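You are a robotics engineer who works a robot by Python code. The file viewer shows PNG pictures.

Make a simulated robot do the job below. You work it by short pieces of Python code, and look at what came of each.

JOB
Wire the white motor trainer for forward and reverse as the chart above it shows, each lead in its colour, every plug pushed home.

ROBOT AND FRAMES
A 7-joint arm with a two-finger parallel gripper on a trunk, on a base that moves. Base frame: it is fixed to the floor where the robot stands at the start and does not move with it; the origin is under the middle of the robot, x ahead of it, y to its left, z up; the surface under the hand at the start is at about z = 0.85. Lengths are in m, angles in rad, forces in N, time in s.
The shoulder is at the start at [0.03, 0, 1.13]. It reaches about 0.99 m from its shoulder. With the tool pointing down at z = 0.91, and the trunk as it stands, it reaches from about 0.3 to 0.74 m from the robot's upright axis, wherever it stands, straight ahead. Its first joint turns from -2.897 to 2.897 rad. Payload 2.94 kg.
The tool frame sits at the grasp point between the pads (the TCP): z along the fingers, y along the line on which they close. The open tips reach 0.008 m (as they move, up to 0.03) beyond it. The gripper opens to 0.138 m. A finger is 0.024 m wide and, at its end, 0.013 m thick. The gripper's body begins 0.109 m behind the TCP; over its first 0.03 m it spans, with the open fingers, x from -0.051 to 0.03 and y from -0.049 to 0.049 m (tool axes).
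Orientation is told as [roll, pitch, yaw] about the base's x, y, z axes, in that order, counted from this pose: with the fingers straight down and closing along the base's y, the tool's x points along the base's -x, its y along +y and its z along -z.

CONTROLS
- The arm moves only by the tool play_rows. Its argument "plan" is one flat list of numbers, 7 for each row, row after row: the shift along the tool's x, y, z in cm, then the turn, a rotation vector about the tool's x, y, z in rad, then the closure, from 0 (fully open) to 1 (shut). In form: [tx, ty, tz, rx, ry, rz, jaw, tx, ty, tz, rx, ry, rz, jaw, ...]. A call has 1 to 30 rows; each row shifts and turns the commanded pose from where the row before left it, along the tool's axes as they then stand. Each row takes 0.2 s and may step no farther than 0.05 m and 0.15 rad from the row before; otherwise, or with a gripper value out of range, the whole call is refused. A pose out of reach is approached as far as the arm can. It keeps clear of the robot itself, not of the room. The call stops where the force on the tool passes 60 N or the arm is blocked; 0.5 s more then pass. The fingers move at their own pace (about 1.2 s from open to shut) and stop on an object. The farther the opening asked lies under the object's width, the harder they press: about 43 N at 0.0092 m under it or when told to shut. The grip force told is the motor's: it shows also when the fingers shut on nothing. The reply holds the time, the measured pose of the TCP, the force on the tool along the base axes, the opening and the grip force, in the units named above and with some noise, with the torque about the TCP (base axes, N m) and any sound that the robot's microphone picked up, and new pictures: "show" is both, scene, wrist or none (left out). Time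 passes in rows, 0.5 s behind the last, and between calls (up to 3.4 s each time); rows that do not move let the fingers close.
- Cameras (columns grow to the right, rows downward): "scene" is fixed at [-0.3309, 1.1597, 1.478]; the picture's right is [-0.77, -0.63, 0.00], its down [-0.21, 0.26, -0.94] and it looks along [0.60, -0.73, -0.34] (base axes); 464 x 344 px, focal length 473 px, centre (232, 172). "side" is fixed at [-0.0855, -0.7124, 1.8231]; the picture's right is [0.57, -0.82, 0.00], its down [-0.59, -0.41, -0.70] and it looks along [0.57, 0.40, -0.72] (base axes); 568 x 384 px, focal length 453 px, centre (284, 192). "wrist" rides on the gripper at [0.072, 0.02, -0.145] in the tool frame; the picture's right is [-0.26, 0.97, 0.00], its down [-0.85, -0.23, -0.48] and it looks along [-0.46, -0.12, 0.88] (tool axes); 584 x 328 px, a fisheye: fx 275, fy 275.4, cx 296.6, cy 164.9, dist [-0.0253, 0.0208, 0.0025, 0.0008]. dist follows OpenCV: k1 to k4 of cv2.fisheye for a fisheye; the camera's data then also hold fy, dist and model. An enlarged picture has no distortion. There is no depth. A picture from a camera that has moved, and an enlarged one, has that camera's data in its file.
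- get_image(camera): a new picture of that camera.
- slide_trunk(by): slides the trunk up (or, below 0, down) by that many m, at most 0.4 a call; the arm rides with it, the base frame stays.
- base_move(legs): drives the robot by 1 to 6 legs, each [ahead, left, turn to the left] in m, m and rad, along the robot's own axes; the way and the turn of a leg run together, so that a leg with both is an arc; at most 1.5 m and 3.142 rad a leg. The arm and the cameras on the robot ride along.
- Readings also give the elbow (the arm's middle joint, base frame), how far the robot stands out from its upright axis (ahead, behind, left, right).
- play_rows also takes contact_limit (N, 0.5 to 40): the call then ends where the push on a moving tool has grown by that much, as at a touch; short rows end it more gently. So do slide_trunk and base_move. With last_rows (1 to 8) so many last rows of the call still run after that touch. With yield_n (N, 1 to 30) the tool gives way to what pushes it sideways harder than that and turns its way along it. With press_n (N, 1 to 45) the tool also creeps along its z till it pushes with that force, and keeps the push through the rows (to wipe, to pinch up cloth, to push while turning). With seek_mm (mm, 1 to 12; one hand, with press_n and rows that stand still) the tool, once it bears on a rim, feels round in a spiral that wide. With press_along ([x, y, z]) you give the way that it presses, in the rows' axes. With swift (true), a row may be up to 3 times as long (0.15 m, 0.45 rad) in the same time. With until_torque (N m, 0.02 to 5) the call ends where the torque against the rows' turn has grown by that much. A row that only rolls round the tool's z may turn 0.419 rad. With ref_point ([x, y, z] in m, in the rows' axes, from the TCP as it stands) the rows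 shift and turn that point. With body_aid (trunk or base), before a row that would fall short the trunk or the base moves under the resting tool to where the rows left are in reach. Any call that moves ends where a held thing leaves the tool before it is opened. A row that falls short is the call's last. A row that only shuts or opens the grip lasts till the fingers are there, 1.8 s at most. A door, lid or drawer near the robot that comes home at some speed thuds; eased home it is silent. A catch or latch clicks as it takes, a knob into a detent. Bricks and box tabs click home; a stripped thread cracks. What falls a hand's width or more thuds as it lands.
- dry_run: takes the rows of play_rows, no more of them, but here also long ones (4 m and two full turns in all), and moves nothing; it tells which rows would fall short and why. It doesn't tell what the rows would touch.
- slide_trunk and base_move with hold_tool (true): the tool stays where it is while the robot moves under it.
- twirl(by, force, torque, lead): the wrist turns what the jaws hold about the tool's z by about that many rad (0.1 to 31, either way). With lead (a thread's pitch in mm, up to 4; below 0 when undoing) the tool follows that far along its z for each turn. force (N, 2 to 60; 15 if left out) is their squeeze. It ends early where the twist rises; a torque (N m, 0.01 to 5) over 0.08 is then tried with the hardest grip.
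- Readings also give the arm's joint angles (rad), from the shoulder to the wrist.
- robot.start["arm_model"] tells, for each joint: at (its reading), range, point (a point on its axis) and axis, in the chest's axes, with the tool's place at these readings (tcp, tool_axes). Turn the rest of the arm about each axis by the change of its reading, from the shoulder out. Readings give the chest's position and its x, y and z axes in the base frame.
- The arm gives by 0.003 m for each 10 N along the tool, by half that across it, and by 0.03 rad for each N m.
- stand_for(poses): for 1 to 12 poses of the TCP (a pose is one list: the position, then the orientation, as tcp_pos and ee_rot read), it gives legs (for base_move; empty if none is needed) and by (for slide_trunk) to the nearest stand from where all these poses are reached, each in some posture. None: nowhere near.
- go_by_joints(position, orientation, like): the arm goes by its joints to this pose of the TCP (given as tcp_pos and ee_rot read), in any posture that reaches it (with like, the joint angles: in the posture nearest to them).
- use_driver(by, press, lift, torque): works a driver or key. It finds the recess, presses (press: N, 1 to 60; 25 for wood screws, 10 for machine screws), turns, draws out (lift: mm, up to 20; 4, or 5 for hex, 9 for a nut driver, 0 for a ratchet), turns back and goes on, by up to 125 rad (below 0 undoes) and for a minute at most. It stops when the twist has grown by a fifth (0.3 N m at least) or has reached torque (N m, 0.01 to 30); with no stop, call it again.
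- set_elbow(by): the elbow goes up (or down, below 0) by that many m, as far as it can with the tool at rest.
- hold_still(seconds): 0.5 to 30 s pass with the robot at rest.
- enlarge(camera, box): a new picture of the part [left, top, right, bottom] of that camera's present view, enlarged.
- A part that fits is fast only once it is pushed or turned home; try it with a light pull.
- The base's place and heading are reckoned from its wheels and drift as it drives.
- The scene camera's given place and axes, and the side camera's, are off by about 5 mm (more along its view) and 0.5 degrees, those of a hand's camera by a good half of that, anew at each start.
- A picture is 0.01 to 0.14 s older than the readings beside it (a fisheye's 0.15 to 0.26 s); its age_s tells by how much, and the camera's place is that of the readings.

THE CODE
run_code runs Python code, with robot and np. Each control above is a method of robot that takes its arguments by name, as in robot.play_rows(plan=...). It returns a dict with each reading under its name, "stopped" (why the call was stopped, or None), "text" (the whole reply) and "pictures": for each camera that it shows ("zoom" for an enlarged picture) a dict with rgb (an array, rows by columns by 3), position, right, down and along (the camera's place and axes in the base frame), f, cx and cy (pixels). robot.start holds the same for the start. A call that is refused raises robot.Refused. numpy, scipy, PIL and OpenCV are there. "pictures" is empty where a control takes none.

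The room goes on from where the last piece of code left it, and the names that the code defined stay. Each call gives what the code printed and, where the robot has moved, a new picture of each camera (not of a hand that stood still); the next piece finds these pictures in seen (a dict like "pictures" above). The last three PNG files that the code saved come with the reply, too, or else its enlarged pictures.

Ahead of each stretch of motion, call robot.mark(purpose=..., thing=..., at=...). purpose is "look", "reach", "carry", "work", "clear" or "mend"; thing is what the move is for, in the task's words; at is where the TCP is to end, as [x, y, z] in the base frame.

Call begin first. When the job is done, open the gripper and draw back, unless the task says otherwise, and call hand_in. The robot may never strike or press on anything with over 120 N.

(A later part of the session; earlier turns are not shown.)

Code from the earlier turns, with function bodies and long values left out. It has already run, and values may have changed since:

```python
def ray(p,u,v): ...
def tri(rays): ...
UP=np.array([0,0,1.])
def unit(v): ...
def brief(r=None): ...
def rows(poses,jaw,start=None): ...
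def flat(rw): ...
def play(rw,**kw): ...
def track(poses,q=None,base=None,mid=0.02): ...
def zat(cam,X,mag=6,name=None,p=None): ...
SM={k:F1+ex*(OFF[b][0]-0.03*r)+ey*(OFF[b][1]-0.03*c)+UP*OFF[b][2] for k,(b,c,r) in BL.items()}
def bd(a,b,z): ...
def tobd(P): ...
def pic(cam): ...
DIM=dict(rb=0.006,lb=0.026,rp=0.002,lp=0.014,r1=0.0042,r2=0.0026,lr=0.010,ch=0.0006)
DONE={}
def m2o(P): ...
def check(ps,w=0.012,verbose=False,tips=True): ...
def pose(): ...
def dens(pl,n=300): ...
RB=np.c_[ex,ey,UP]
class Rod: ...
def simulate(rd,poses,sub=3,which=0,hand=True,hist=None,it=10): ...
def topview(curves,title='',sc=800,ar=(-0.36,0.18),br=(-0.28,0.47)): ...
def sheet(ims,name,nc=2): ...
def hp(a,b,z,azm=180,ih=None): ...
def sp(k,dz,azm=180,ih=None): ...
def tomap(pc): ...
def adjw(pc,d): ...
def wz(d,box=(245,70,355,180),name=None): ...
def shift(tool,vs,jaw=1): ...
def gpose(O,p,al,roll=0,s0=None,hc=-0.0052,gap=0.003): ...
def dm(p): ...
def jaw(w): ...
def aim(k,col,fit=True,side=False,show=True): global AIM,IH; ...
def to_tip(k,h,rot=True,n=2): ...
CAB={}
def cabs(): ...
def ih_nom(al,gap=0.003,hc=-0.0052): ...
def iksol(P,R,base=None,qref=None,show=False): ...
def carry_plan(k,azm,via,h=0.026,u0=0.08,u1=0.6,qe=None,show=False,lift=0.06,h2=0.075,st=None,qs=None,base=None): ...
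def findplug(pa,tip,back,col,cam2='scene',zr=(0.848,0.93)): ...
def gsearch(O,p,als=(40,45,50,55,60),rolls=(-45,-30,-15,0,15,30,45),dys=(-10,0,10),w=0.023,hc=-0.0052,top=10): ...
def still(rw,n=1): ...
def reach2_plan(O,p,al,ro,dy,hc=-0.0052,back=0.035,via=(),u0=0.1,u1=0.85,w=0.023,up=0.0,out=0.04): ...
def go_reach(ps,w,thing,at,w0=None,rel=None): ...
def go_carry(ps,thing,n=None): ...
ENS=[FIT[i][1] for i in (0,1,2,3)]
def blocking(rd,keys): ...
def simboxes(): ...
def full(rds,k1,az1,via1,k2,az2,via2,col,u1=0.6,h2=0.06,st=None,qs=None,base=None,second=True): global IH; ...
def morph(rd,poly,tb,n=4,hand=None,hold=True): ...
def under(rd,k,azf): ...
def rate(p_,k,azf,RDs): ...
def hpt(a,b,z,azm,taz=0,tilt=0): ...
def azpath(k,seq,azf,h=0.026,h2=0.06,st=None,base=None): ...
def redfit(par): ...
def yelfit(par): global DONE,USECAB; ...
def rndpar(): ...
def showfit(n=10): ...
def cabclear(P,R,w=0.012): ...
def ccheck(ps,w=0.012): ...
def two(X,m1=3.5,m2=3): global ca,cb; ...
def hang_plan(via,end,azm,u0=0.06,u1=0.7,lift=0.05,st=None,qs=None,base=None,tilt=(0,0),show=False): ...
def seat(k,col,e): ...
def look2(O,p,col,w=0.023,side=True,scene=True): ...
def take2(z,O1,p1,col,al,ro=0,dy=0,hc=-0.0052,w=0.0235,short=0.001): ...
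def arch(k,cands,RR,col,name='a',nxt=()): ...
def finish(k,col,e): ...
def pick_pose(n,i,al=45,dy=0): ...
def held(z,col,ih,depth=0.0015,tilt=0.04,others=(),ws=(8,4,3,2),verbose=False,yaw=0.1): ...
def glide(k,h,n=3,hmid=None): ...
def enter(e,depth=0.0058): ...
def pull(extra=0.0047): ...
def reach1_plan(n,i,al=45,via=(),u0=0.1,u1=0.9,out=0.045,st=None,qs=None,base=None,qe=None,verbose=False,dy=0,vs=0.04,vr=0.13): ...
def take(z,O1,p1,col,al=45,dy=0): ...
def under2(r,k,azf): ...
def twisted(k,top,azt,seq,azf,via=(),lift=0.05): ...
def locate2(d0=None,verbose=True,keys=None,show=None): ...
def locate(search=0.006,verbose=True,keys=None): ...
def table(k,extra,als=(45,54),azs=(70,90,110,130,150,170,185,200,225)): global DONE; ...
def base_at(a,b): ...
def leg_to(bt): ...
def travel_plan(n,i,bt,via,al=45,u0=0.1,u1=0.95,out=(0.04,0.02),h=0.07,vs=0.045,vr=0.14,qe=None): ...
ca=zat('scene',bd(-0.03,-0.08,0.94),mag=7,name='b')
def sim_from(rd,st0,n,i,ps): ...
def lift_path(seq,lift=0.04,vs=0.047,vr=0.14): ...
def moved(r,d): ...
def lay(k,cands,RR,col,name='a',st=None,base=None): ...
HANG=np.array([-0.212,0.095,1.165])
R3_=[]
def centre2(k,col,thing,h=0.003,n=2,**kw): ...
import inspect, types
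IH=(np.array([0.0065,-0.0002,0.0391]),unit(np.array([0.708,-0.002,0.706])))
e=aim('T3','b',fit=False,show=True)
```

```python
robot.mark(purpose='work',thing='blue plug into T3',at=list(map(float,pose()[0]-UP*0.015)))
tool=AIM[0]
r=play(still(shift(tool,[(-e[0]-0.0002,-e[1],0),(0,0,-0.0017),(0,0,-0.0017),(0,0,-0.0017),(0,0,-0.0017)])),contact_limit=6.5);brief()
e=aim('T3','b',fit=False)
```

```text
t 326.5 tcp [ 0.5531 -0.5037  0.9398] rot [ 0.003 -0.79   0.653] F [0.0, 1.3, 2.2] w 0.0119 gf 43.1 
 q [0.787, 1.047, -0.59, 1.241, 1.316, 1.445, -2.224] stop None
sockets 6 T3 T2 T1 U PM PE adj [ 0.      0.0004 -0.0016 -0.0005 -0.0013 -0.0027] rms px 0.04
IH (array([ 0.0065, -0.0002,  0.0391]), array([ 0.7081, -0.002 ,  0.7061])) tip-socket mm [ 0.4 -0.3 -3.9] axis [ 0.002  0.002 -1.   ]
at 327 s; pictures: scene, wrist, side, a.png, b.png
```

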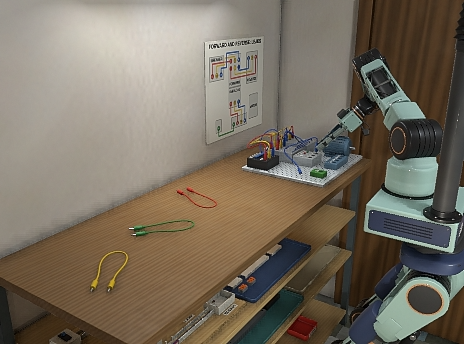

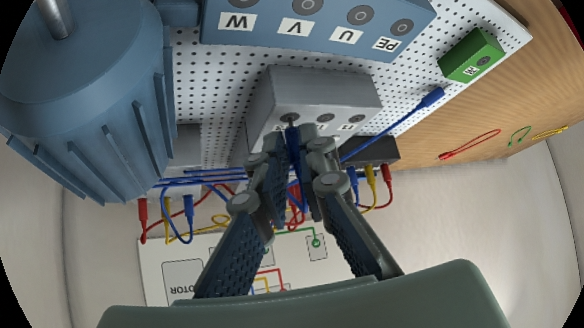

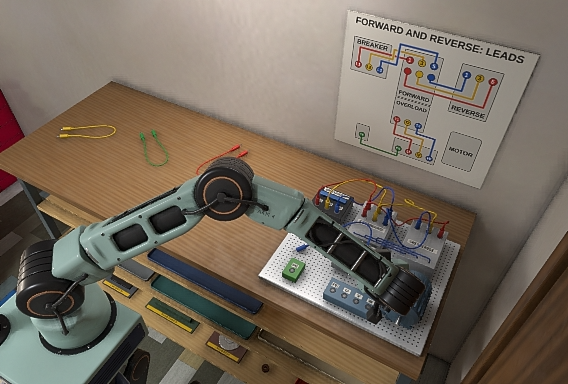

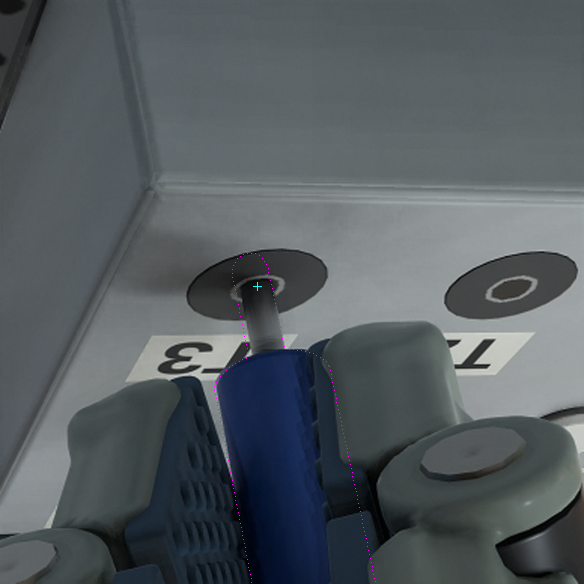

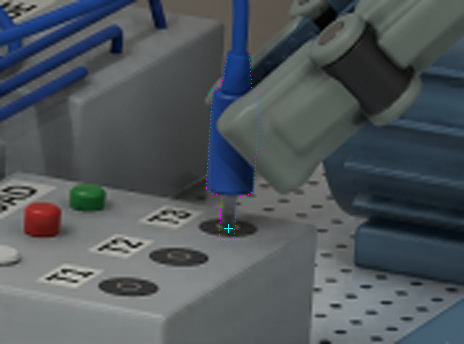

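```python
ok=finish('T3','b',e);print(ok)
cb=zat('side',bd(-0.16,0.06,0.89),mag=5,name='c')
```

```text
t 328.5 tcp [ 0.5537 -0.5046  0.9308] rot [-0.002 -0.799  0.659] F [-2.9, 2.1, 11.3] w 0.0119 gf 42.8 
 q [0.798, 1.066, -0.576, 1.236, 1.325, 1.438, -2.243] stop None
['heard: snap']
pull 0.0094 [0.92, 1.16, -5.97] []
sockets 6 T2 T1 V U PM PE adj [-0.0002  0.0005 -0.0021  0.0012  0.0009 -0.0024] rms px 0.17
IH (array([ 0.0065, -0.0002,  0.0391]), array([ 0.7081, -0.002 ,  0.7061])) tip-socket mm [  0.3  -0.3 -14. ] axis [-0.004 -0.002 -1.   ]
HOME
True
at 330 s; pictures: scene, wrist, side, a.png, b.png, c.png
```

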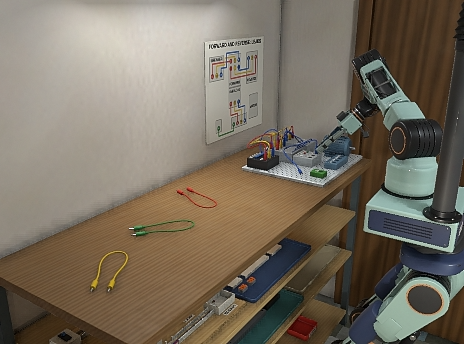

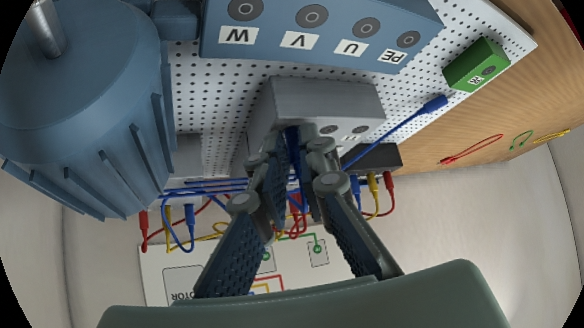

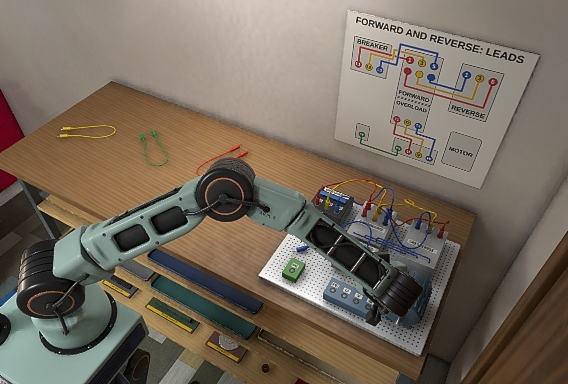

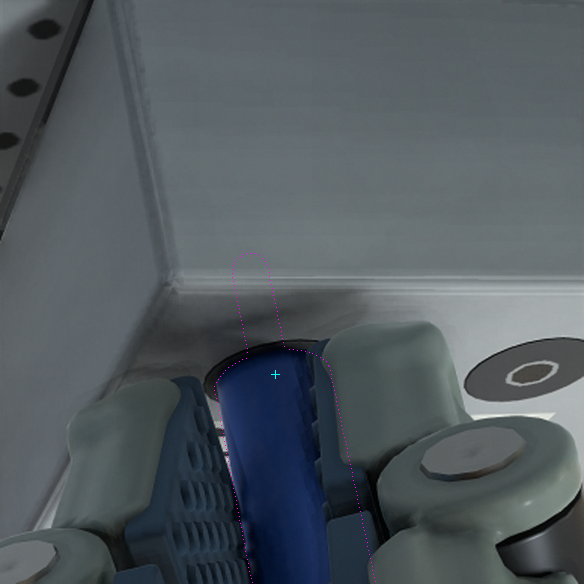

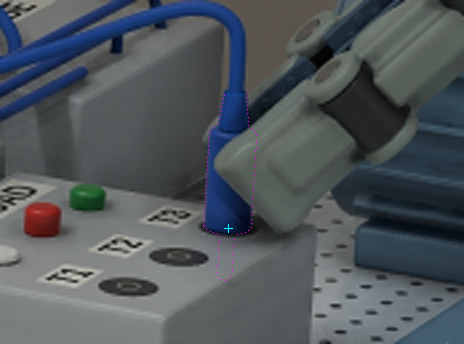

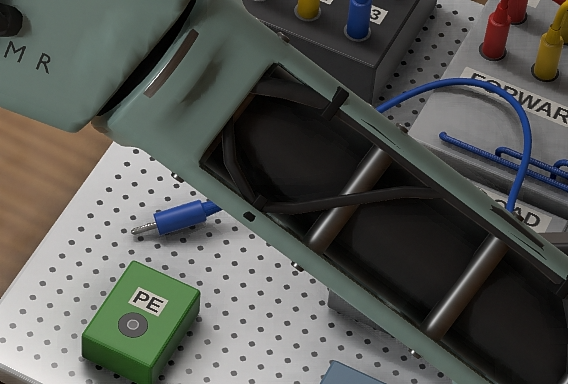

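```python
O,p=findplug(cb,(131,233),(222,205),'b')
out=gsearch(O,p)
two(bd(-0.14,0.04,0.90),6,4)
print(CAB['b2'][0][[0,-1]], HANG)
```

```text
plug [ 0.528  -0.3267  0.8675] [-0.7334  0.6534 -0.1876] n [64, 26] med 0.19 {}
bd [-0.196   0.1149  0.8675] az 132.8 el -10.8
(0.012, 45, 0, 0, (0.0176, 'pe', (0.012, -0.024, 0.03)), (0.0042, 'board'), 0.694)
(0.011, 50, 0, 0, (0.0178, 'pe', (0.012, -0.024, 0.03)), (0.0045, 'board'), 0.673)
(0.01, 45, 0, -10, (0.0176, 'pe', (0.012, -0.024, 0.03)), (0.0042, 'board'), 0.686)
(0.01, 45, 0, 10, (0.0186, 'pe', (0.012, -0.024, 0.03)), (0.0042, 'board'), 0.699)
(0.01, 55, 0, 0, (0.018, 'pe', (0.012, -0.024, 0.03)), (0.0047, 'board'), 0.651)
(0.009, 50, 0, -10, (0.0177, 'pe', (0.012, -0.024, 0.03)), (0.0045, 'board'), 0.666)
(0.009, 50, 0, 10, (0.0188, 'pe', (0.012, -0.024, 0.03)), (0.0045, 'board'), 0.677)
(0.009, 60, 0, 0, (0.0183, 'pe', (0.012, -0.024, 0.03)), (0.0049, 'board'), 0.629)
(0.008, 55, 0, -10, (0.0179, 'pe', (0.012, -0.024, 0.03)), (0.0047, 'board'), 0.645)
(0.008, 55, 0, 10, (0.0191, 'pe', (0.012, -0.024, 0.03)), (0.0047, 'board'), 0.655)
[[-0.03  -0.06   0.942]
 [ 0.    -0.138  0.942]] [-0.212  0.095  1.165]
at 330 s; pictures: a.png, b.png
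```

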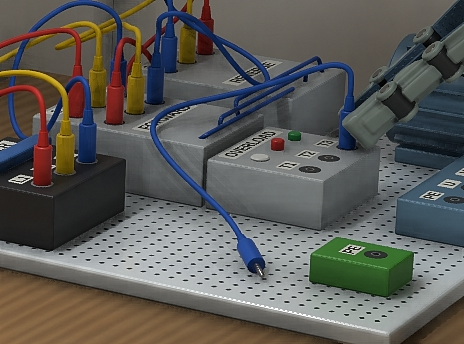

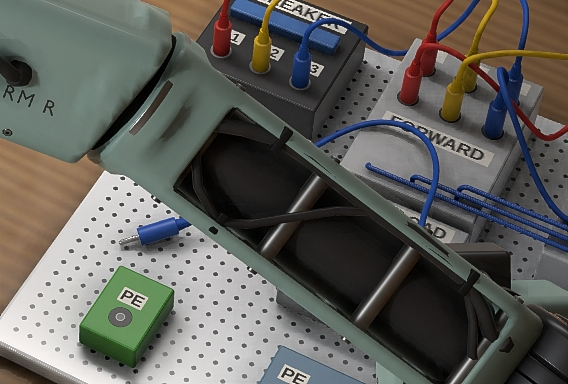

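```python
la=[(349,100),(350,75),(338,65),(300,72),(250,85),(200,97),(165,110),(153,130),(165,160),(200,190),(230,222),(243,240)]
for uv in [(423,228),(432,190),(433,155),(415,132),(385,124),(350,129),(322,145),(188,223)]:
    o,d=ray(cb,*uv);c=dens(np.array(la,float),200);best=[]
    for q in c:
        o2,d2=ray(ca,*q);n=np.cross(d,d2);best.append(abs((o2-o)@unit(n)))
    best=np.array(best);idx=[i for i in range(1,199) if best[i]<best[i-1] and best[i]<=best[i+1] and best[i]<0.004]
    print(uv,[(i,tobd(tri([(o,d),ray(ca,*c[i])])[0] if isinstance(tri([(o,d),ray(ca,*c[i])]),tuple) else tri([(o,d),ray(ca,*c[i])])).round(3)) for i in idx])
for al in (45,50):
    ps,Pg,Rg=reach2_plan(O,p,al,0,0,via=[(-0.215,-0.02,1.0),(-0.19,0.06,1.0)],u0=0.12,u1=0.85);ccheck(ps,0.023)
```

```text
(423, 228) [(23, array([-0.165, -0.058,  0.954])), (170, array([-0.083, -0.041,  0.85 ]))]
(432, 190) [(56, array([-0.124, -0.05 ,  0.939])), (151, array([-0.063, -0.037,  0.866]))]
(433, 155) [(87, array([-0.086, -0.037,  0.926])), (134, array([-0.051, -0.029,  0.884]))]
(415, 132) [(107, array([-0.067, -0.018,  0.919])), (122, array([-0.054, -0.015,  0.904]))]
(385, 124) [(108, array([-0.075,  0.   ,  0.924])), (120, array([-0.065,  0.003,  0.912]))]
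(350, 129) [(92, array([-0.104,  0.014,  0.94 ])), (131, array([-0.075,  0.023,  0.906]))]
(322, 145) [(71, array([-0.136,  0.021,  0.953])), (143, array([-0.09 ,  0.036,  0.897]))]
(188, 223) []
rows 18 ik 0.0348 q_end [ 0.58  1.45 -0.46  0.23  0.56  2.01  0.19] max dq 0.37 min clear 0 (0.0165, 'plugT3', (0.0, -0.012, 0.03)) end (0.0332, 'board', (-0.012, -0.012, 0.03))
approach (0.0176, 'pe', (0.012, -0.024, 0.03))
  cables 18 (0.046, 'b1', (-0.051, 0.05, -0.109)) end (0.046, 'b1', (-0.051, 0.05, -0.109))
rows 17 ik 0.0001 q_end [ 0.34  1.32 -0.94  0.7   0.89  1.91 -0.05] max dq 0.17 min clear 0 (0.0174, 'plugT3', (-0.012, -0.012, 0.03)) end (0.035, 'board', (-0.012, -0.012, 0.03))
approach (0.0178, 'pe', (0.012, -0.024, 0.03))
  cables 17 (0.054, 'b1', (-0.051, 0.05, -0.109)) end (0.054, 'b1', (-0.051, 0.05, -0.109))
at 330 s; pictures: none, as the robot has not moved
```

```python
D0=dict(DONE)
table('W',[],als=(50,53),azs=(70,90,110,130,150,170,185,200,225))
for al in (50,53):
    Pg_,Rg_=gpose(m2o(O),dm(p),al);print(al,iksol(Pg_,Rg_,show=True))
poly=[tobd(SM['T3'])+[0,0,0.036],(-0.177,-0.06,0.948),(-0.165,-0.058,0.954),(-0.124,-0.05,0.939),(-0.086,-0.037,0.926),(-0.067,-0.018,0.917),(-0.065,0.003,0.912),(-0.075,0.023,0.906),(-0.09,0.036,0.897),(-0.13,0.062,0.884),tobd(O-p*0.036)]
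c=dens(np.array(poly),100);print('len',np.linalg.norm(np.diff(c,axis=0),axis=1).sum())
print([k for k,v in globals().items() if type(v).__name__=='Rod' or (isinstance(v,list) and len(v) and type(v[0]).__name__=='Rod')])
print(ENS)
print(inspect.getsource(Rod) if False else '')
```

```text
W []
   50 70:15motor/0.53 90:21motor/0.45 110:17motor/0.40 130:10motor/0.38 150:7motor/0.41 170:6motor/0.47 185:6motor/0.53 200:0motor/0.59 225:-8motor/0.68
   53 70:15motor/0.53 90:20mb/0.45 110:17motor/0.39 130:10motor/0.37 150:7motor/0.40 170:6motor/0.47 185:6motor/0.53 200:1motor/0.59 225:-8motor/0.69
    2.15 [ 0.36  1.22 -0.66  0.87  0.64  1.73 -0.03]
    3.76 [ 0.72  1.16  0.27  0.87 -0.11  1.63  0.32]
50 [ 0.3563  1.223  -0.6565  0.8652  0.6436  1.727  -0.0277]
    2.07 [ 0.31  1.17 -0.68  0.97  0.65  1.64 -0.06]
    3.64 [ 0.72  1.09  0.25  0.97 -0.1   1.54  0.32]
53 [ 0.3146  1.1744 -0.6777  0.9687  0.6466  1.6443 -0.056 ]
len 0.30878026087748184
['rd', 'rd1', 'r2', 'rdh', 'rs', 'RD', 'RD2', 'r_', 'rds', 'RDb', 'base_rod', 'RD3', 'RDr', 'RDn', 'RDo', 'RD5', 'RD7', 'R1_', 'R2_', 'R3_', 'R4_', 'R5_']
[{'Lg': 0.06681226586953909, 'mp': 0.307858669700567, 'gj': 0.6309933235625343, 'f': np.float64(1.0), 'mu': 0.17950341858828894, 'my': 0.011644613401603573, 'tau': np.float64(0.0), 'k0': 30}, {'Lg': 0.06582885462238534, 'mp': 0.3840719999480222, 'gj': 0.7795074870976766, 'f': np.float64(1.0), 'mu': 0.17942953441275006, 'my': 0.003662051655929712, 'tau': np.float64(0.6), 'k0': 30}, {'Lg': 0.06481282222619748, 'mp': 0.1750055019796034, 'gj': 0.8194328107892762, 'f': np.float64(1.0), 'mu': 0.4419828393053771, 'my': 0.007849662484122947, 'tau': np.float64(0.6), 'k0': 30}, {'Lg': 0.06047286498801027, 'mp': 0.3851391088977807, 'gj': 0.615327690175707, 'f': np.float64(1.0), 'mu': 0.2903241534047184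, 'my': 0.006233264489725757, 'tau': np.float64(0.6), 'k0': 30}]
at 330 s; pictures: none, as the robot has not moved
```

```python
for n in ['R1_','R2_','R3_','R4_','R5_']:
    for r in globals()[n]: print(n,r.x0.round(3),r.free()[0].round(3),r.free()[1].round(2),r.N, r.nodes().shape)
```

```text
R1_ [-0.197  0.395  1.196] [-0.166  0.426  0.907] [ 0.03  0.07 -1.  ] 20 (22, 3)
R1_ [-0.197  0.395  1.196] [-0.164  0.417  0.895] [ 0.05 -0.01 -1.  ] 20 (22, 3)
R1_ [-0.197  0.395  1.196] [-0.169  0.428  0.912] [ 0.03  0.03 -1.  ] 20 (22, 3)
R1_ [-0.197  0.395  1.196] [-0.171  0.418  0.892] [ 0.05  0.05 -1.  ] 20 (22, 3)
R2_ [-0.2    0.085  1.196] [-0.171  0.115  0.905] [ 0.03  0.07 -1.  ] 20 (22, 3)
R2_ [-0.2    0.085  1.196] [-0.166  0.105  0.895] [ 0.04 -0.03 -1.  ] 20 (22, 3)
R2_ [-0.2    0.085  1.196] [-0.173  0.118  0.909] [ 0.04  0.03 -1.  ] 20 (22, 3)
R2_ [-0.2    0.085  1.196] [-0.174  0.107  0.891] [ 0.05  0.03 -1.  ] 20 (22, 3)
R3_ [-0.203  0.101  1.205] [-0.167  0.157  0.909] [-0.01  0.17 -0.99] 20 (22, 3)
R3_ [-0.203  0.101  1.205] [-0.169  0.134  0.9  ] [ 0.05 -0.02 -1.  ] 20 (22, 3)
R3_ [-0.203  0.101  1.205] [-0.167  0.148  0.904] [ 0.01  0.05 -1.  ] 20 (22, 3)
R3_ [-0.203  0.101  1.205] [-0.171  0.132  0.9  ] [ 0.03 -0.02 -1.  ] 20 (22, 3)
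R4_ [-0.031 -0.001  0.942] [-0.017 -0.073  1.124] [-0.02  0.01 -1.  ] 20 (22, 3)
R4_ [-0.031 -0.001  0.942] [-0.017 -0.073  1.124] [-0.03  0.01 -1.  ] 20 (22, 3)
R4_ [-0.031 -0.001  0.942] [-0.016 -0.073  1.124] [-0.02  0.01 -1.  ] 20 (22, 3)
R4_ [-0.031 -0.001  0.942] [-0.016 -0.073  1.124] [-0.02  0.   -1.  ] 20 (22, 3)
R5_ [-0.031 -0.001  0.942] [-0.016 -0.068  1.126] [-0.01  0.02 -1.  ] 20 (22, 3)
R5_ [-0.031 -0.001  0.942] [-0.016 -0.068  1.126] [-0.01  0.02 -1.  ] 20 (22, 3)
R5_ [-0.031 -0.001  0.942] [-0.016 -0.068  1.126] [-0.01  0.02 -1.  ] 20 (22, 3)
R5_ [-0.031 -0.001  0.942] [-0.016 -0.068  1.126] [-0.01  0.02 -1.  ] 20 (22, 3)
at 330 s; pictures: none, as the robot has not moved
```

```python
import time;t0=time.time()
st_=hp(-0.203,0.101,1.205-0.036,236)
pl_=azpath('T3',[(-0.218,0.09,1.125,235),(-0.203,0,1.06,228),(-0.187,-0.05,0.985,216)],212,h=0.03,h2=0.055,st=st_)
RB3=[]
for r in R3_:
    r=r.copy();simulate(r,[st_]+pl_+[sp('T3',0.0,212)]*3,sub=2,it=8);print(r.x0.round(3),r.free()[0].round(3),r.free()[1].round(2));RB3.append(r)
tb=RB.T@p
RB4=[morph(r,poly,tb,n=4) for r in RB3]
for r in RB4: print(r.free()[0].round(3),r.free()[1].round(2))
sheet([topview(cabs()+[(r.nodes(),'b',2) for r in RB3]),topview(cabs()+[(r.nodes(),'b',2) for r in RB4]+[(np.array(poly),'r',1)])],'a');print(time.time()-t0)
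```

```text
[-0.178 -0.06   0.934] [-0.174  0.138  0.867] [-0.59  0.8  -0.11]
[-0.178 -0.06   0.934] [-0.169  0.12   0.867] [-0.49  0.87 -0.07]
[-0.178 -0.06   0.934] [-0.17   0.139  0.867] [-0.54  0.83 -0.16]
[-0.178 -0.06   0.934] [-0.176  0.119  0.867] [-0.66  0.74 -0.17]
[-0.196  0.115  0.867] [-0.67  0.72 -0.19]
[-0.196  0.115  0.867] [-0.67  0.72 -0.19]
[-0.196  0.115  0.867] [-0.67  0.72 -0.19]
[-0.196  0.115  0.867] [-0.67  0.72 -0.19]
4.857843637466431
at 330 s; pictures: a.png
```

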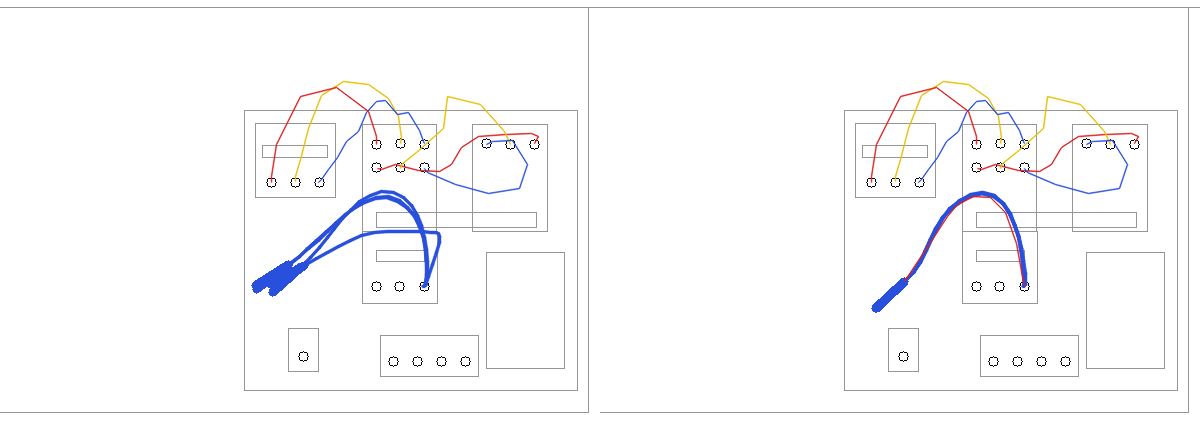

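```python
def arch2(k,cands,RR,col,st,name='a',nxt=(),nc=2):
    ims=[];out=[]
    for ps,azf,title in cands:
        rs=[];print(title,len(ps))
        for rd in RR:
            r=rd.copy();r.dt=0.2;simulate(r,[st]+ps+[sp(k,0,azf)]*3,sub=2,it=8,which=1);simulate(r,[sp(k,0,azf)]*8,sub=1,it=8,which=1,hand=False);rs.append(r);n_=r.nodes();print('   zmax',n_[:,2].max().round(3),'mid',n_[len(n_)//2].round(3),blocking(r,nxt))
        ims.append(topview(cabs()+[(r.nodes(),col,2) for r in rs],title,sc=1100,ar=(-0.36,0.06),br=(-0.28,0.2)));out.append(rs)
    sheet(ims,name,nc);return out
IHs=IH;IH=ih_nom(50);stg=gpose(m2o(O),dm(p),50);qg=iksol(*stg)
cands=[]
for azf in (90,110,130):
  for via in ([(-0.22,0.03,1.04),(-0.255,-0.06,1.06)],[(-0.2,0.03,1.10),(-0.225,-0.07,1.15),(-0.26,-0.11,1.08)]):
    ps=carry_plan('W',azf,via,h=0.03,u0=0.08,u1=0.7,lift=0.05,h2=0.07,st=stg,qs=qg)
    Q,E=track(ps,q=qg,mid=0.0);print(azf,len(ps),E.max().round(4),Q[-1].round(2),np.abs(np.diff(Q,axis=0)).max().round(2))
    cands.append((ps,azf,'%d z%.2f'%(azf,via[1][2])))
res=arch2('W',cands,RB4,'b',stg,nxt=('T2','T1','V','U','PM'),nc=3)
```

```text
90 18 0.0001 [-0.21  1.02 -1.1   1.96  0.54  0.13  0.68] 0.13
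90 19 0.0001 [-0.2   1.02 -1.09  1.96  0.46  0.13  0.75] 0.19
110 17 0.0001 [ 0.18  0.66 -0.67  2.15  0.32 -0.31  0.31] 0.25
110 19 0.0001 [ 0.18  0.66 -0.67  2.15  0.31 -0.31  0.32] 0.27
130 17 0.0001 [ 1.25  0.54  0.33  2.21  0.13 -0.46 -0.29] 0.95
130 18 0.0001 [ 1.65  0.69  0.81  2.21  0.49 -0.55 -0.85] 1.09
90 z1.06 18
   zmax 1.038 mid [-0.191 -0.128  1.035] {'T2': 29, 'T1': 59, 'V': 29, 'U': 59, 'PM': 89}
   zmax 1.033 mid [-0.184 -0.101  1.02 ] {'T2': 29, 'T1': 59, 'V': 30, 'U': 60, 'PM': 90}
   zmax 1.034 mid [-0.188 -0.128  1.031] {'T2': 29, 'T1': 59, 'V': 29, 'U': 59, 'PM': 89}
   zmax 1.032 mid [-0.182 -0.121  1.026] {'T2': 29, 'T1': 59, 'V': 29, 'U': 59, 'PM': 89}
90 z1.15 19
   zmax 1.023 mid [-0.189 -0.156  1.023] {'T2': 29, 'T1': 59, 'V': 29, 'U': 59, 'PM': 89}
   zmax 1.004 mid [-0.182 -0.154  1.004] {'T2': 29, 'T1': 59, 'V': 29, 'U': 59, 'PM': 89}
   zmax 0.991 mid [-0.189 -0.184  0.991] {'T2': 29, 'T1': 59, 'V': 29, 'U': 59, 'PM': 89}
   zmax 0.992 mid [-0.183 -0.176  0.992] {'T2': 29, 'T1': 59, 'V': 29, 'U': 59, 'PM': 89}
110 z1.06 17
   zmax 1.048 mid [-0.198 -0.109  1.042] {'T2': 29, 'T1': 59, 'V': 29, 'U': 59, 'PM': 89}
   zmax 1.043 mid [-0.19  -0.08   1.025] {'T2': 29, 'T1': 59, 'V': 30, 'U': 60, 'PM': 90}
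   zmax 1.047 mid [-0.196 -0.105  1.04 ] {'T2': 29, 'T1': 59, 'V': 29, 'U': 59, 'PM': 89}
   zmax 1.045 mid [-0.192 -0.092  1.035] {'T2': 29, 'T1': 59, 'V': 29, 'U': 59, 'PM': 89}
110 z1.15 19
   zmax 1.041 mid [-0.194 -0.129  1.038] {'T2': 29, 'T1': 59, 'V': 29, 'U': 59, 'PM': 89}
   zmax 1.028 mid [-0.182 -0.123  1.022] {'T2': 29, 'T1': 59, 'V': 30, 'U': 60, 'PM': 90}
   zmax 1.022 mid [-0.188 -0.155  1.022] {'T2': 29, 'T1': 59, 'V': 29, 'U': 59, 'PM': 89}
   zmax 1.014 mid [-0.18  -0.151  1.014] {'T2': 29, 'T1': 59, 'V': 29, 'U': 59, 'PM': 89}
130 z1.06 17
   zmax 1.051 mid [-0.202 -0.099  1.044] {'T2': 29, 'T1': 59, 'V': 28, 'U': 58, 'PM': 88}
   zmax 1.045 mid [-0.192 -0.073  1.026] {'T2': 29, 'T1': 59, 'V': 30, 'U': 60, 'PM': 90}
   zmax 1.049 mid [-0.198 -0.099  1.042] {'T2': 29, 'T1': 59, 'V': 29, 'U': 59, 'PM': 89}
   zmax 1.047 mid [-0.193 -0.086  1.036] {'T2': 29, 'T1': 59, 'V': 29, 'U': 59, 'PM': 89}
130 z1.15 18
   zmax 1.051 mid [-0.202 -0.114  1.046] {'T2': 29, 'T1': 59, 'V': 29, 'U': 59, 'PM': 89}
   zmax 1.037 mid [-0.186 -0.107  1.029] {'T2': 29, 'T1': 59, 'V': 30, 'U': 60, 'PM': 90}
   zmax 1.037 mid [-0.193 -0.135  1.036] {'T2': 29, 'T1': 59, 'V': 29, 'U': 59, 'PM': 89}
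   zmax 1.029 mid [-0.184 -0.136  1.027] {'T2': 29, 'T1': 59, 'V': 29, 'U': 59, 'PM': 89}
at 330 s; pictures: a.png
```

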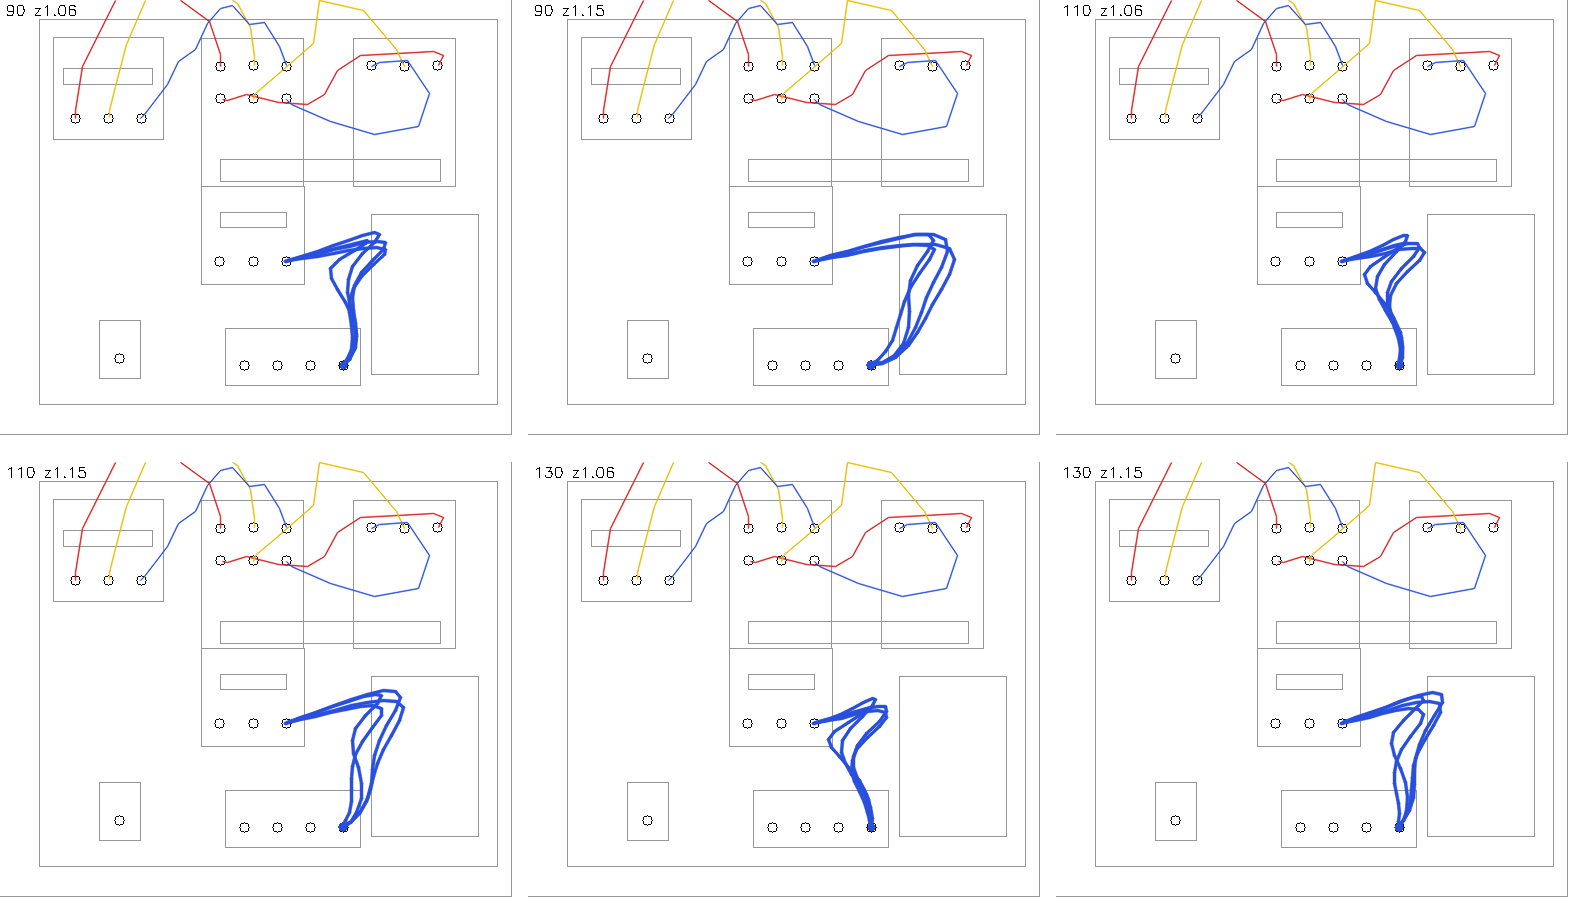

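```python
IH=IHs;CAB['b3']=(np.array(poly),'b')
ps,Pg,Rg=reach2_plan(O,p,50,0,0,via=[(-0.215,-0.02,0.995),(-0.205,0.06,0.99)],u0=0.12,u1=0.85);ccheck(ps[2:],0.023)
r=robot.dry_run(plan=flat(rows(ps,jaw(0.023))));print(r['text'][:300])
print([cabclear(P,R,0.023)[:2] for P,R in ps])
```

```text
rows 17 ik 0.0001 q_end [ 0.34  1.32 -0.95  0.7   0.89  1.91 -0.05] max dq 0.18 min clear 0 (0.017, 'plugT3', (-0.012, -0.012, 0.03)) end (0.035, 'board', (-0.012, -0.012, 0.03))
approach (0.0178, 'pe', (0.012, -0.024, 0.03))
  cables 1 (0.013, 'b3', (-0.012, -0.024, 0.03)) end (0.022, 'b3', (-0.012, 0.012, 0.03))
every row is in reach
[(0.01, 'b3'), (0.016, 'b3'), (0.017, 'b3'), (0.013, 'b3'), (0.016, 'b3'), (0.027, 'b3'), (0.039, 'b3'), (0.048, 'b3'), (0.056, 'b3'), (0.066, 'b3'), (0.077, 'b3'), (0.084, 'b3'), (0.085, 'b3'), (0.075, 'b3'), (0.065, 'b3'), (0.052, 'b3'), (0.035, 'b3'), (0.022, 'b3')]
at 330 s; pictures: scene, wrist, side
```

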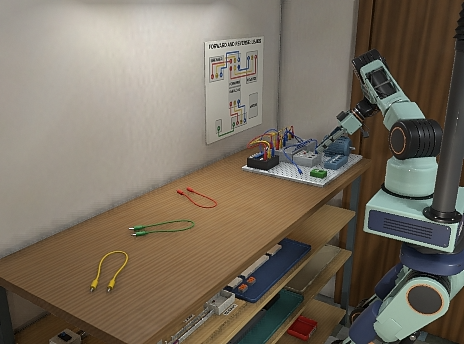

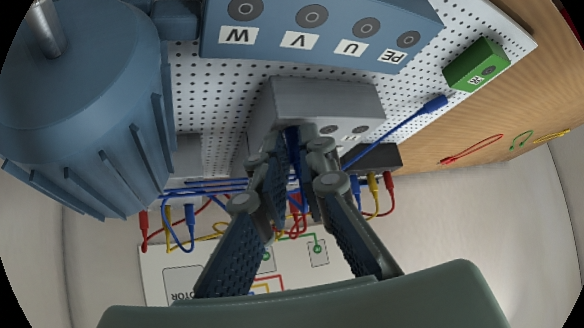

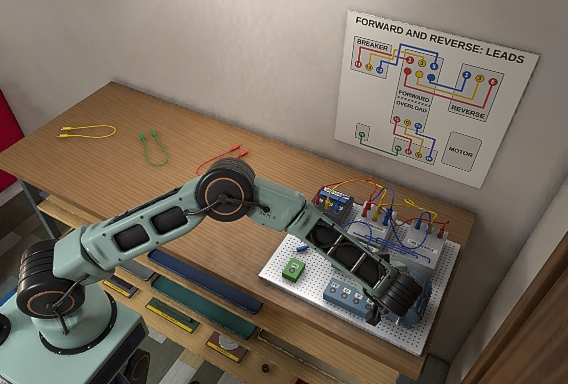

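```python
go_reach(ps,0.023,'free plug of the blue lead',Pg,w0=0.02,rel='blue plug in T3')
z,O1,p1=look2(O,p,'b')
```

```text
t 335.2 tcp [ 0.5669 -0.3453  0.9282] rot [ 0.008  0.513 -0.706] F [-0.5, -0.3, -0.3] w 0.0233 gf 0.0 
 q [0.358, 1.318, -0.916, 0.674, 0.88, 1.913, -0.044] stop None
sockets 5 PE PM U V W adj [ 0.0025 -0.0001 -0.0028 -0.0002 -0.0001 -0.0006] rms px 0.09
plug [ 0.5276 -0.3263  0.8673] [-0.734   0.6493 -0.1992] n [209, 72, 33] med 0.44 {}
moved mm [-0.3  0.4 -0.2] az 133.0 el -11.5
at 335 s; pictures: scene, wrist, side, a.png, b.png
```

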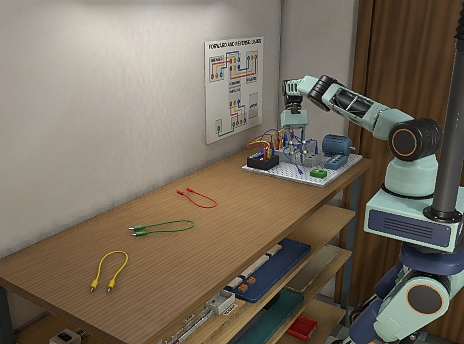

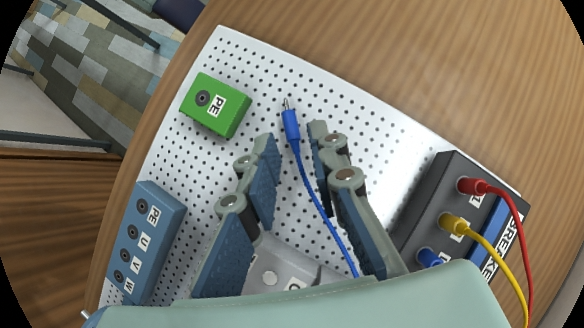

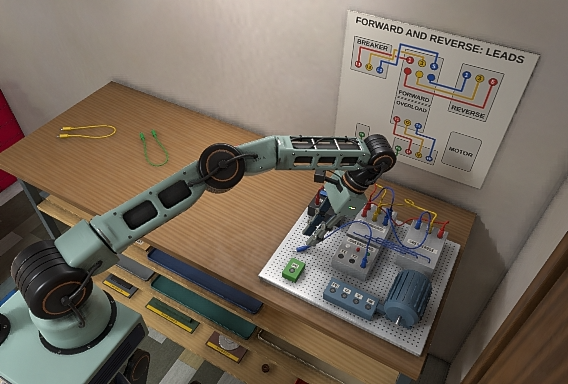

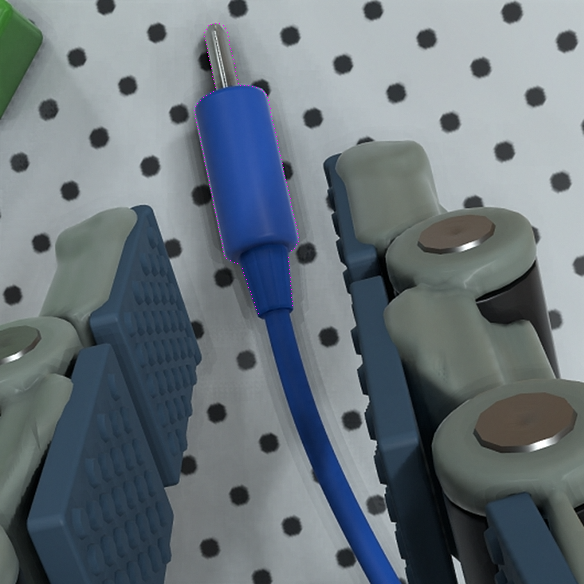

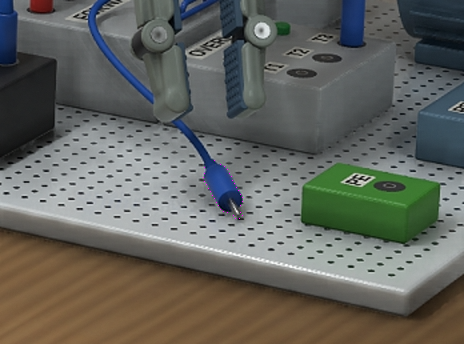

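```python
ok=take2(z,O1,p1,'b',50,hc=-0.006)
```

```text
t 336.3 tcp [ 0.5507 -0.3338  0.9028] rot [-0.004  0.495 -0.712] F [0.0, -0.7, -0.2] w 0.0233 gf 0.0 
 q [0.251, 1.299, -0.967, 0.899, 0.894, 1.799, -0.138] stop None
sockets 5 PE PM U V W adj [ 0.0016 -0.0017 -0.0039  0.0008 -0.0001 -0.0001] rms px 0.13
plug [ 0.5276 -0.3265  0.8674] [-0.7342  0.6493 -0.1983] n [232, 38, 30] med 0.42 {}
moved mm [ 0.  -0.2  0.2] az 133.1 el -11.4
remaining mm [ 0.6  0.1 -2.9] in tool [-1.7  0.5  2.4] rot [ 0.001 -0.002  0.003]
t 337.4 tcp [ 0.5517 -0.3343  0.8998] rot [-0.004  0.497 -0.711] F [-0.1, 0.5, -0.3] w 0.0121 gf 42.6 
 q [0.251, 1.304, -0.963, 0.895, 0.895, 1.796, -0.134] stop None
plug [ 0.5251 -0.3253  0.8694] [-0.7387  0.6443 -0.1979] n [144] med 0.01 {}
IH (array([ 0.0084, -0.0002,  0.0387]), array([ 0.7664, -0.0067,  0.6423])) nominal (array([0.0082, 0.    , 0.0386]), array([0.766 , 0.    , 0.6428]))
at 337 s; pictures: scene, wrist, side, b.png, a.png
```

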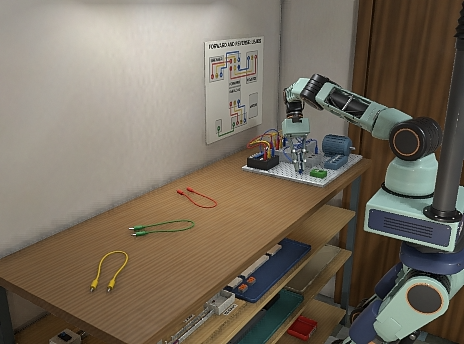

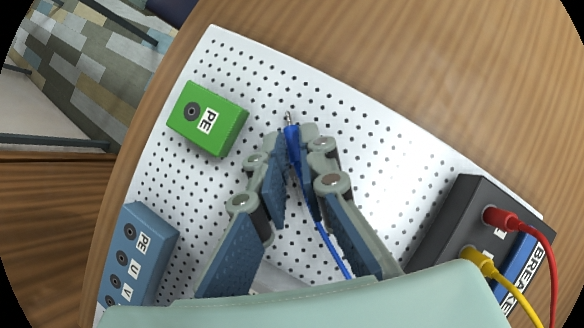

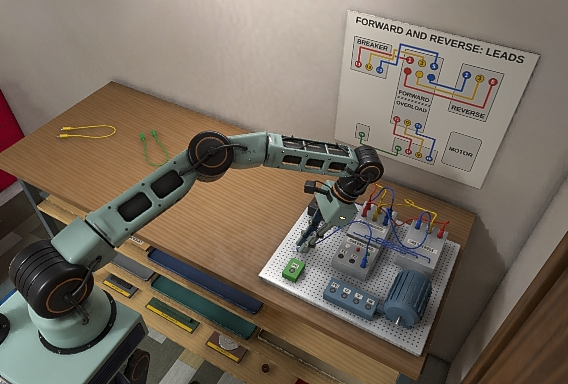

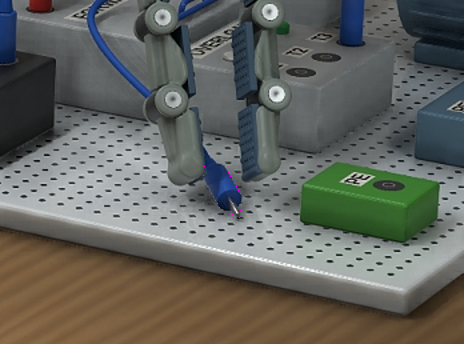

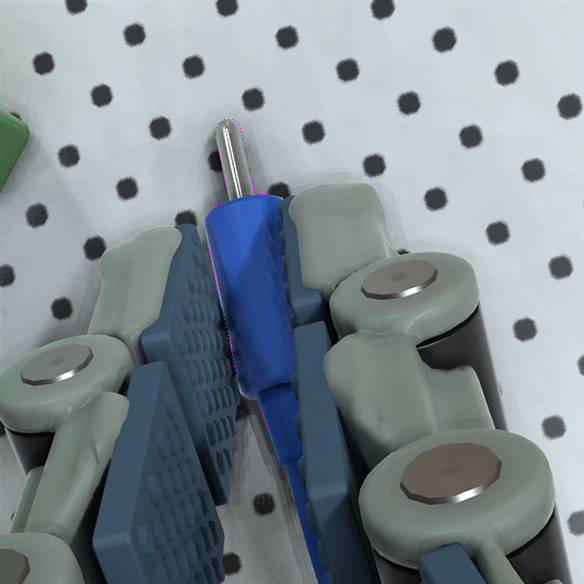

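```python
cands=[]
for azf,via in ((90,[(-0.2,0.03,1.10),(-0.225,-0.07,1.15),(-0.26,-0.11,1.08)]),(90,[(-0.2,0.03,1.08),(-0.225,-0.08,1.13),(-0.262,-0.12,1.07)]),(85,[(-0.2,0.03,1.10),(-0.225,-0.08,1.15),(-0.26,-0.12,1.08)])):
    ps=carry_plan('W',azf,via,h=0.03,u0=0.08,u1=0.7,lift=0.05,h2=0.07);check(ps[1:]);cands.append((ps,azf,'%d z%.2f'%(azf,via[1][2])))
    print('top',max((P+R@IH[0])[2] for P,R in ps))
res=arch2('W',cands,RB4,'b',pose(),nxt=('T2','T1','V','U','PM'),nc=3)
```

```text
rows 18 ik 0.0001 q_end [-0.26  1.15 -1.21  1.96  1.17  0.23  0.13] max dq 0.17 min clear 16 (0.0201, 'motor', (-0.012, -0.006, 0.03)) end (0.0201, 'motor', (-0.012, 0.019, 0.03))
top 1.1412317452188052
rows 18 ik 0.0001 q_end [-0.27  1.16 -1.22  1.96  1.19  0.24  0.12] max dq 0.15 min clear 16 (0.0201, 'motor', (-0.012, -0.006, 0.03)) end (0.0201, 'motor', (-0.012, 0.019, 0.03))
top 1.122066512958335
rows 19 ik 0.0001 q_end [-0.29  1.26 -1.29  1.9   1.03  0.36  0.4 ] max dq 0.21 min clear 18 (0.0184, 'motor', (-0.012, 0.019, 0.03)) end (0.0184, 'motor', (-0.012, 0.019, 0.03))
top 1.1392489317639194
90 z1.15 19
   zmax 1.019 mid [-0.188 -0.161  1.019] {'T2': 29, 'T1': 59, 'V': 32, 'U': 62, 'PM': 92}
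   zmax 1.0 mid [-0.182 -0.16   1.   ] {'T2': 29, 'T1': 59, 'V': 32, 'U': 62, 'PM': 92}
   zmax 0.989 mid [-0.189 -0.186  0.989] {'T2': 29, 'T1': 59, 'V': 32, 'U': 62, 'PM': 92}
   zmax 0.991 mid [-0.184 -0.179  0.991] {'T2': 29, 'T1': 59, 'V': 32, 'U': 62, 'PM': 92}
90 z1.13 19
   zmax 1.018 mid [-0.188 -0.162  1.018] {'T2': 29, 'T1': 59, 'V': 32, 'U': 62, 'PM': 92}
   zmax 1.001 mid [-0.181 -0.158  1.001] {'T2': 29, 'T1': 59, 'V': 32, 'U': 62, 'PM': 92}
   zmax 0.992 mid [-0.188 -0.183  0.992] {'T2': 29, 'T1': 59, 'V': 32, 'U': 62, 'PM': 92}
   zmax 0.994 mid [-0.182 -0.175  0.994] {'T2': 29, 'T1': 59, 'V': 32, 'U': 62, 'PM': 92}
85 z1.15 20
   zmax 1.016 mid [-0.187 -0.161  1.016] {'T2': 29, 'T1': 59, 'V': 32, 'U': 62, 'PM': 92}
   zmax 1.007 mid [-0.182 -0.148  1.004] {'T2': 29, 'T1': 59, 'V': 32, 'U': 62, 'PM': 92}
   zmax 1.009 mid [-0.185 -0.164  1.009] {'T2': 29, 'T1': 59, 'V': 32, 'U': 62, 'PM': 92}
   zmax 1.003 mid [-0.177 -0.157  1.003] {'T2': 29, 'T1': 59, 'V': 32, 'U': 62, 'PM': 92}
at 337 s; pictures: a.png
```

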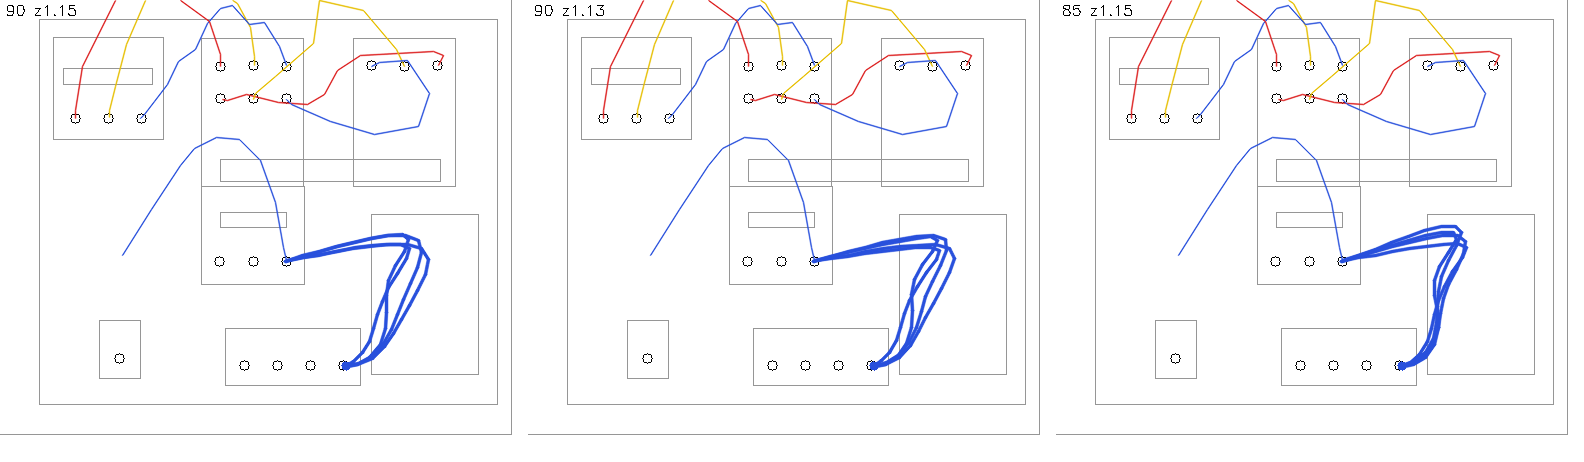

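```python
ps=cands[1][0]
if go_carry(ps,'blue plug to W'):
    e=aim('W','b',side=True);two(bd(-0.22,-0.1,0.95),5,4)
```

```text
t 341.8 tcp [ 0.4773 -0.5273  0.9464] rot [ 0.01  -0.877 -1.467] F [-0.5, -0.1, 0.4] w 0.0121 gf 42.2 
 q [-0.271, 1.159, -1.237, 1.969, 1.211, 0.248, 0.098] stop None
sockets 3 V W U adj [ 0.0022  0.0004 -0.0022  0.     -0.      0.0008] rms px 0.04
arcs {'V': 48, 'W': 48, 'U': 48, 'T3': 33, 'R1': 24} adj [ 0.0021  0.0004 -0.0018  0.0014 -0.0013  0.0011] med px 0.25
plug [ 0.4722 -0.5598  0.9148] [-0.0067 -0.0043 -1.    ] n [150, 20, 15] med 0.02 {}
IH (array([ 0.0084, -0.0003,  0.0388]), array([ 0.7654, -0.0142,  0.6434])) tip-socket mm [-1.8  0.1 13.2] axis [-0.007 -0.004 -1.   ]
at 343 s; pictures: scene, wrist, side, a.png, b.png
```

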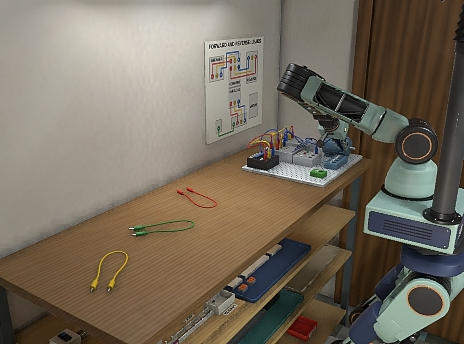

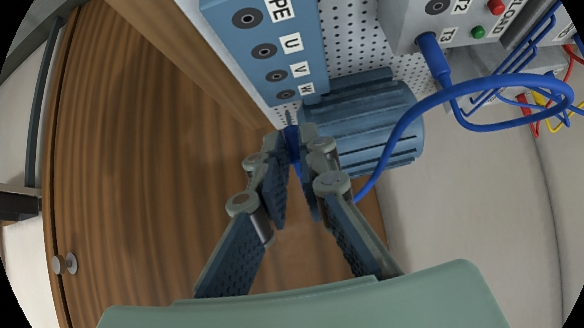

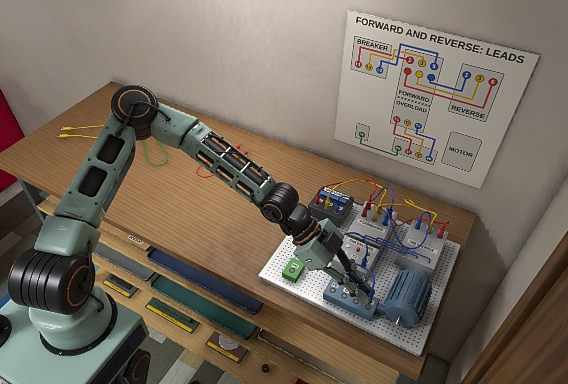

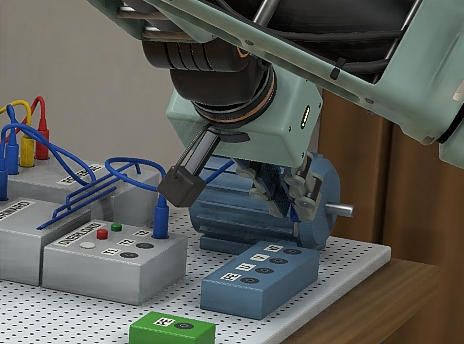

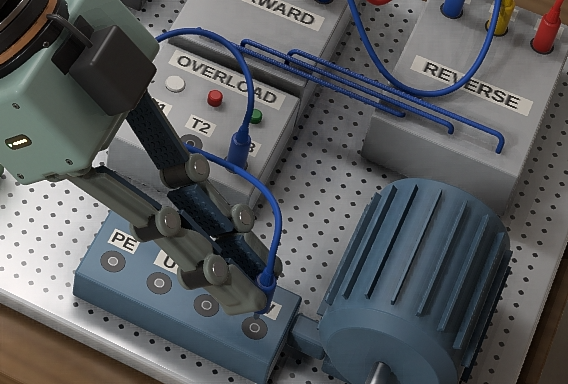

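```python
d=locate();pw=adjw(tomap(pic('wrist')),d) if False else None
zw=wz(d,(340,20,584,230),name='c')
two(bd(-0.19,-0.05,0.95),9,7)
```

```text
sockets 3 V W U adj [ 0.0023  0.0005 -0.002   0.0001 -0.      0.0006] rms px 0.02
arcs {'V': 48, 'W': 48, 'U': 48, 'T3': 33, 'R1': 24} adj [ 0.0021  0.0004 -0.0018  0.0014 -0.0013  0.0011] med px 0.25
at 343 s; pictures: c.png, a.png, b.png
```

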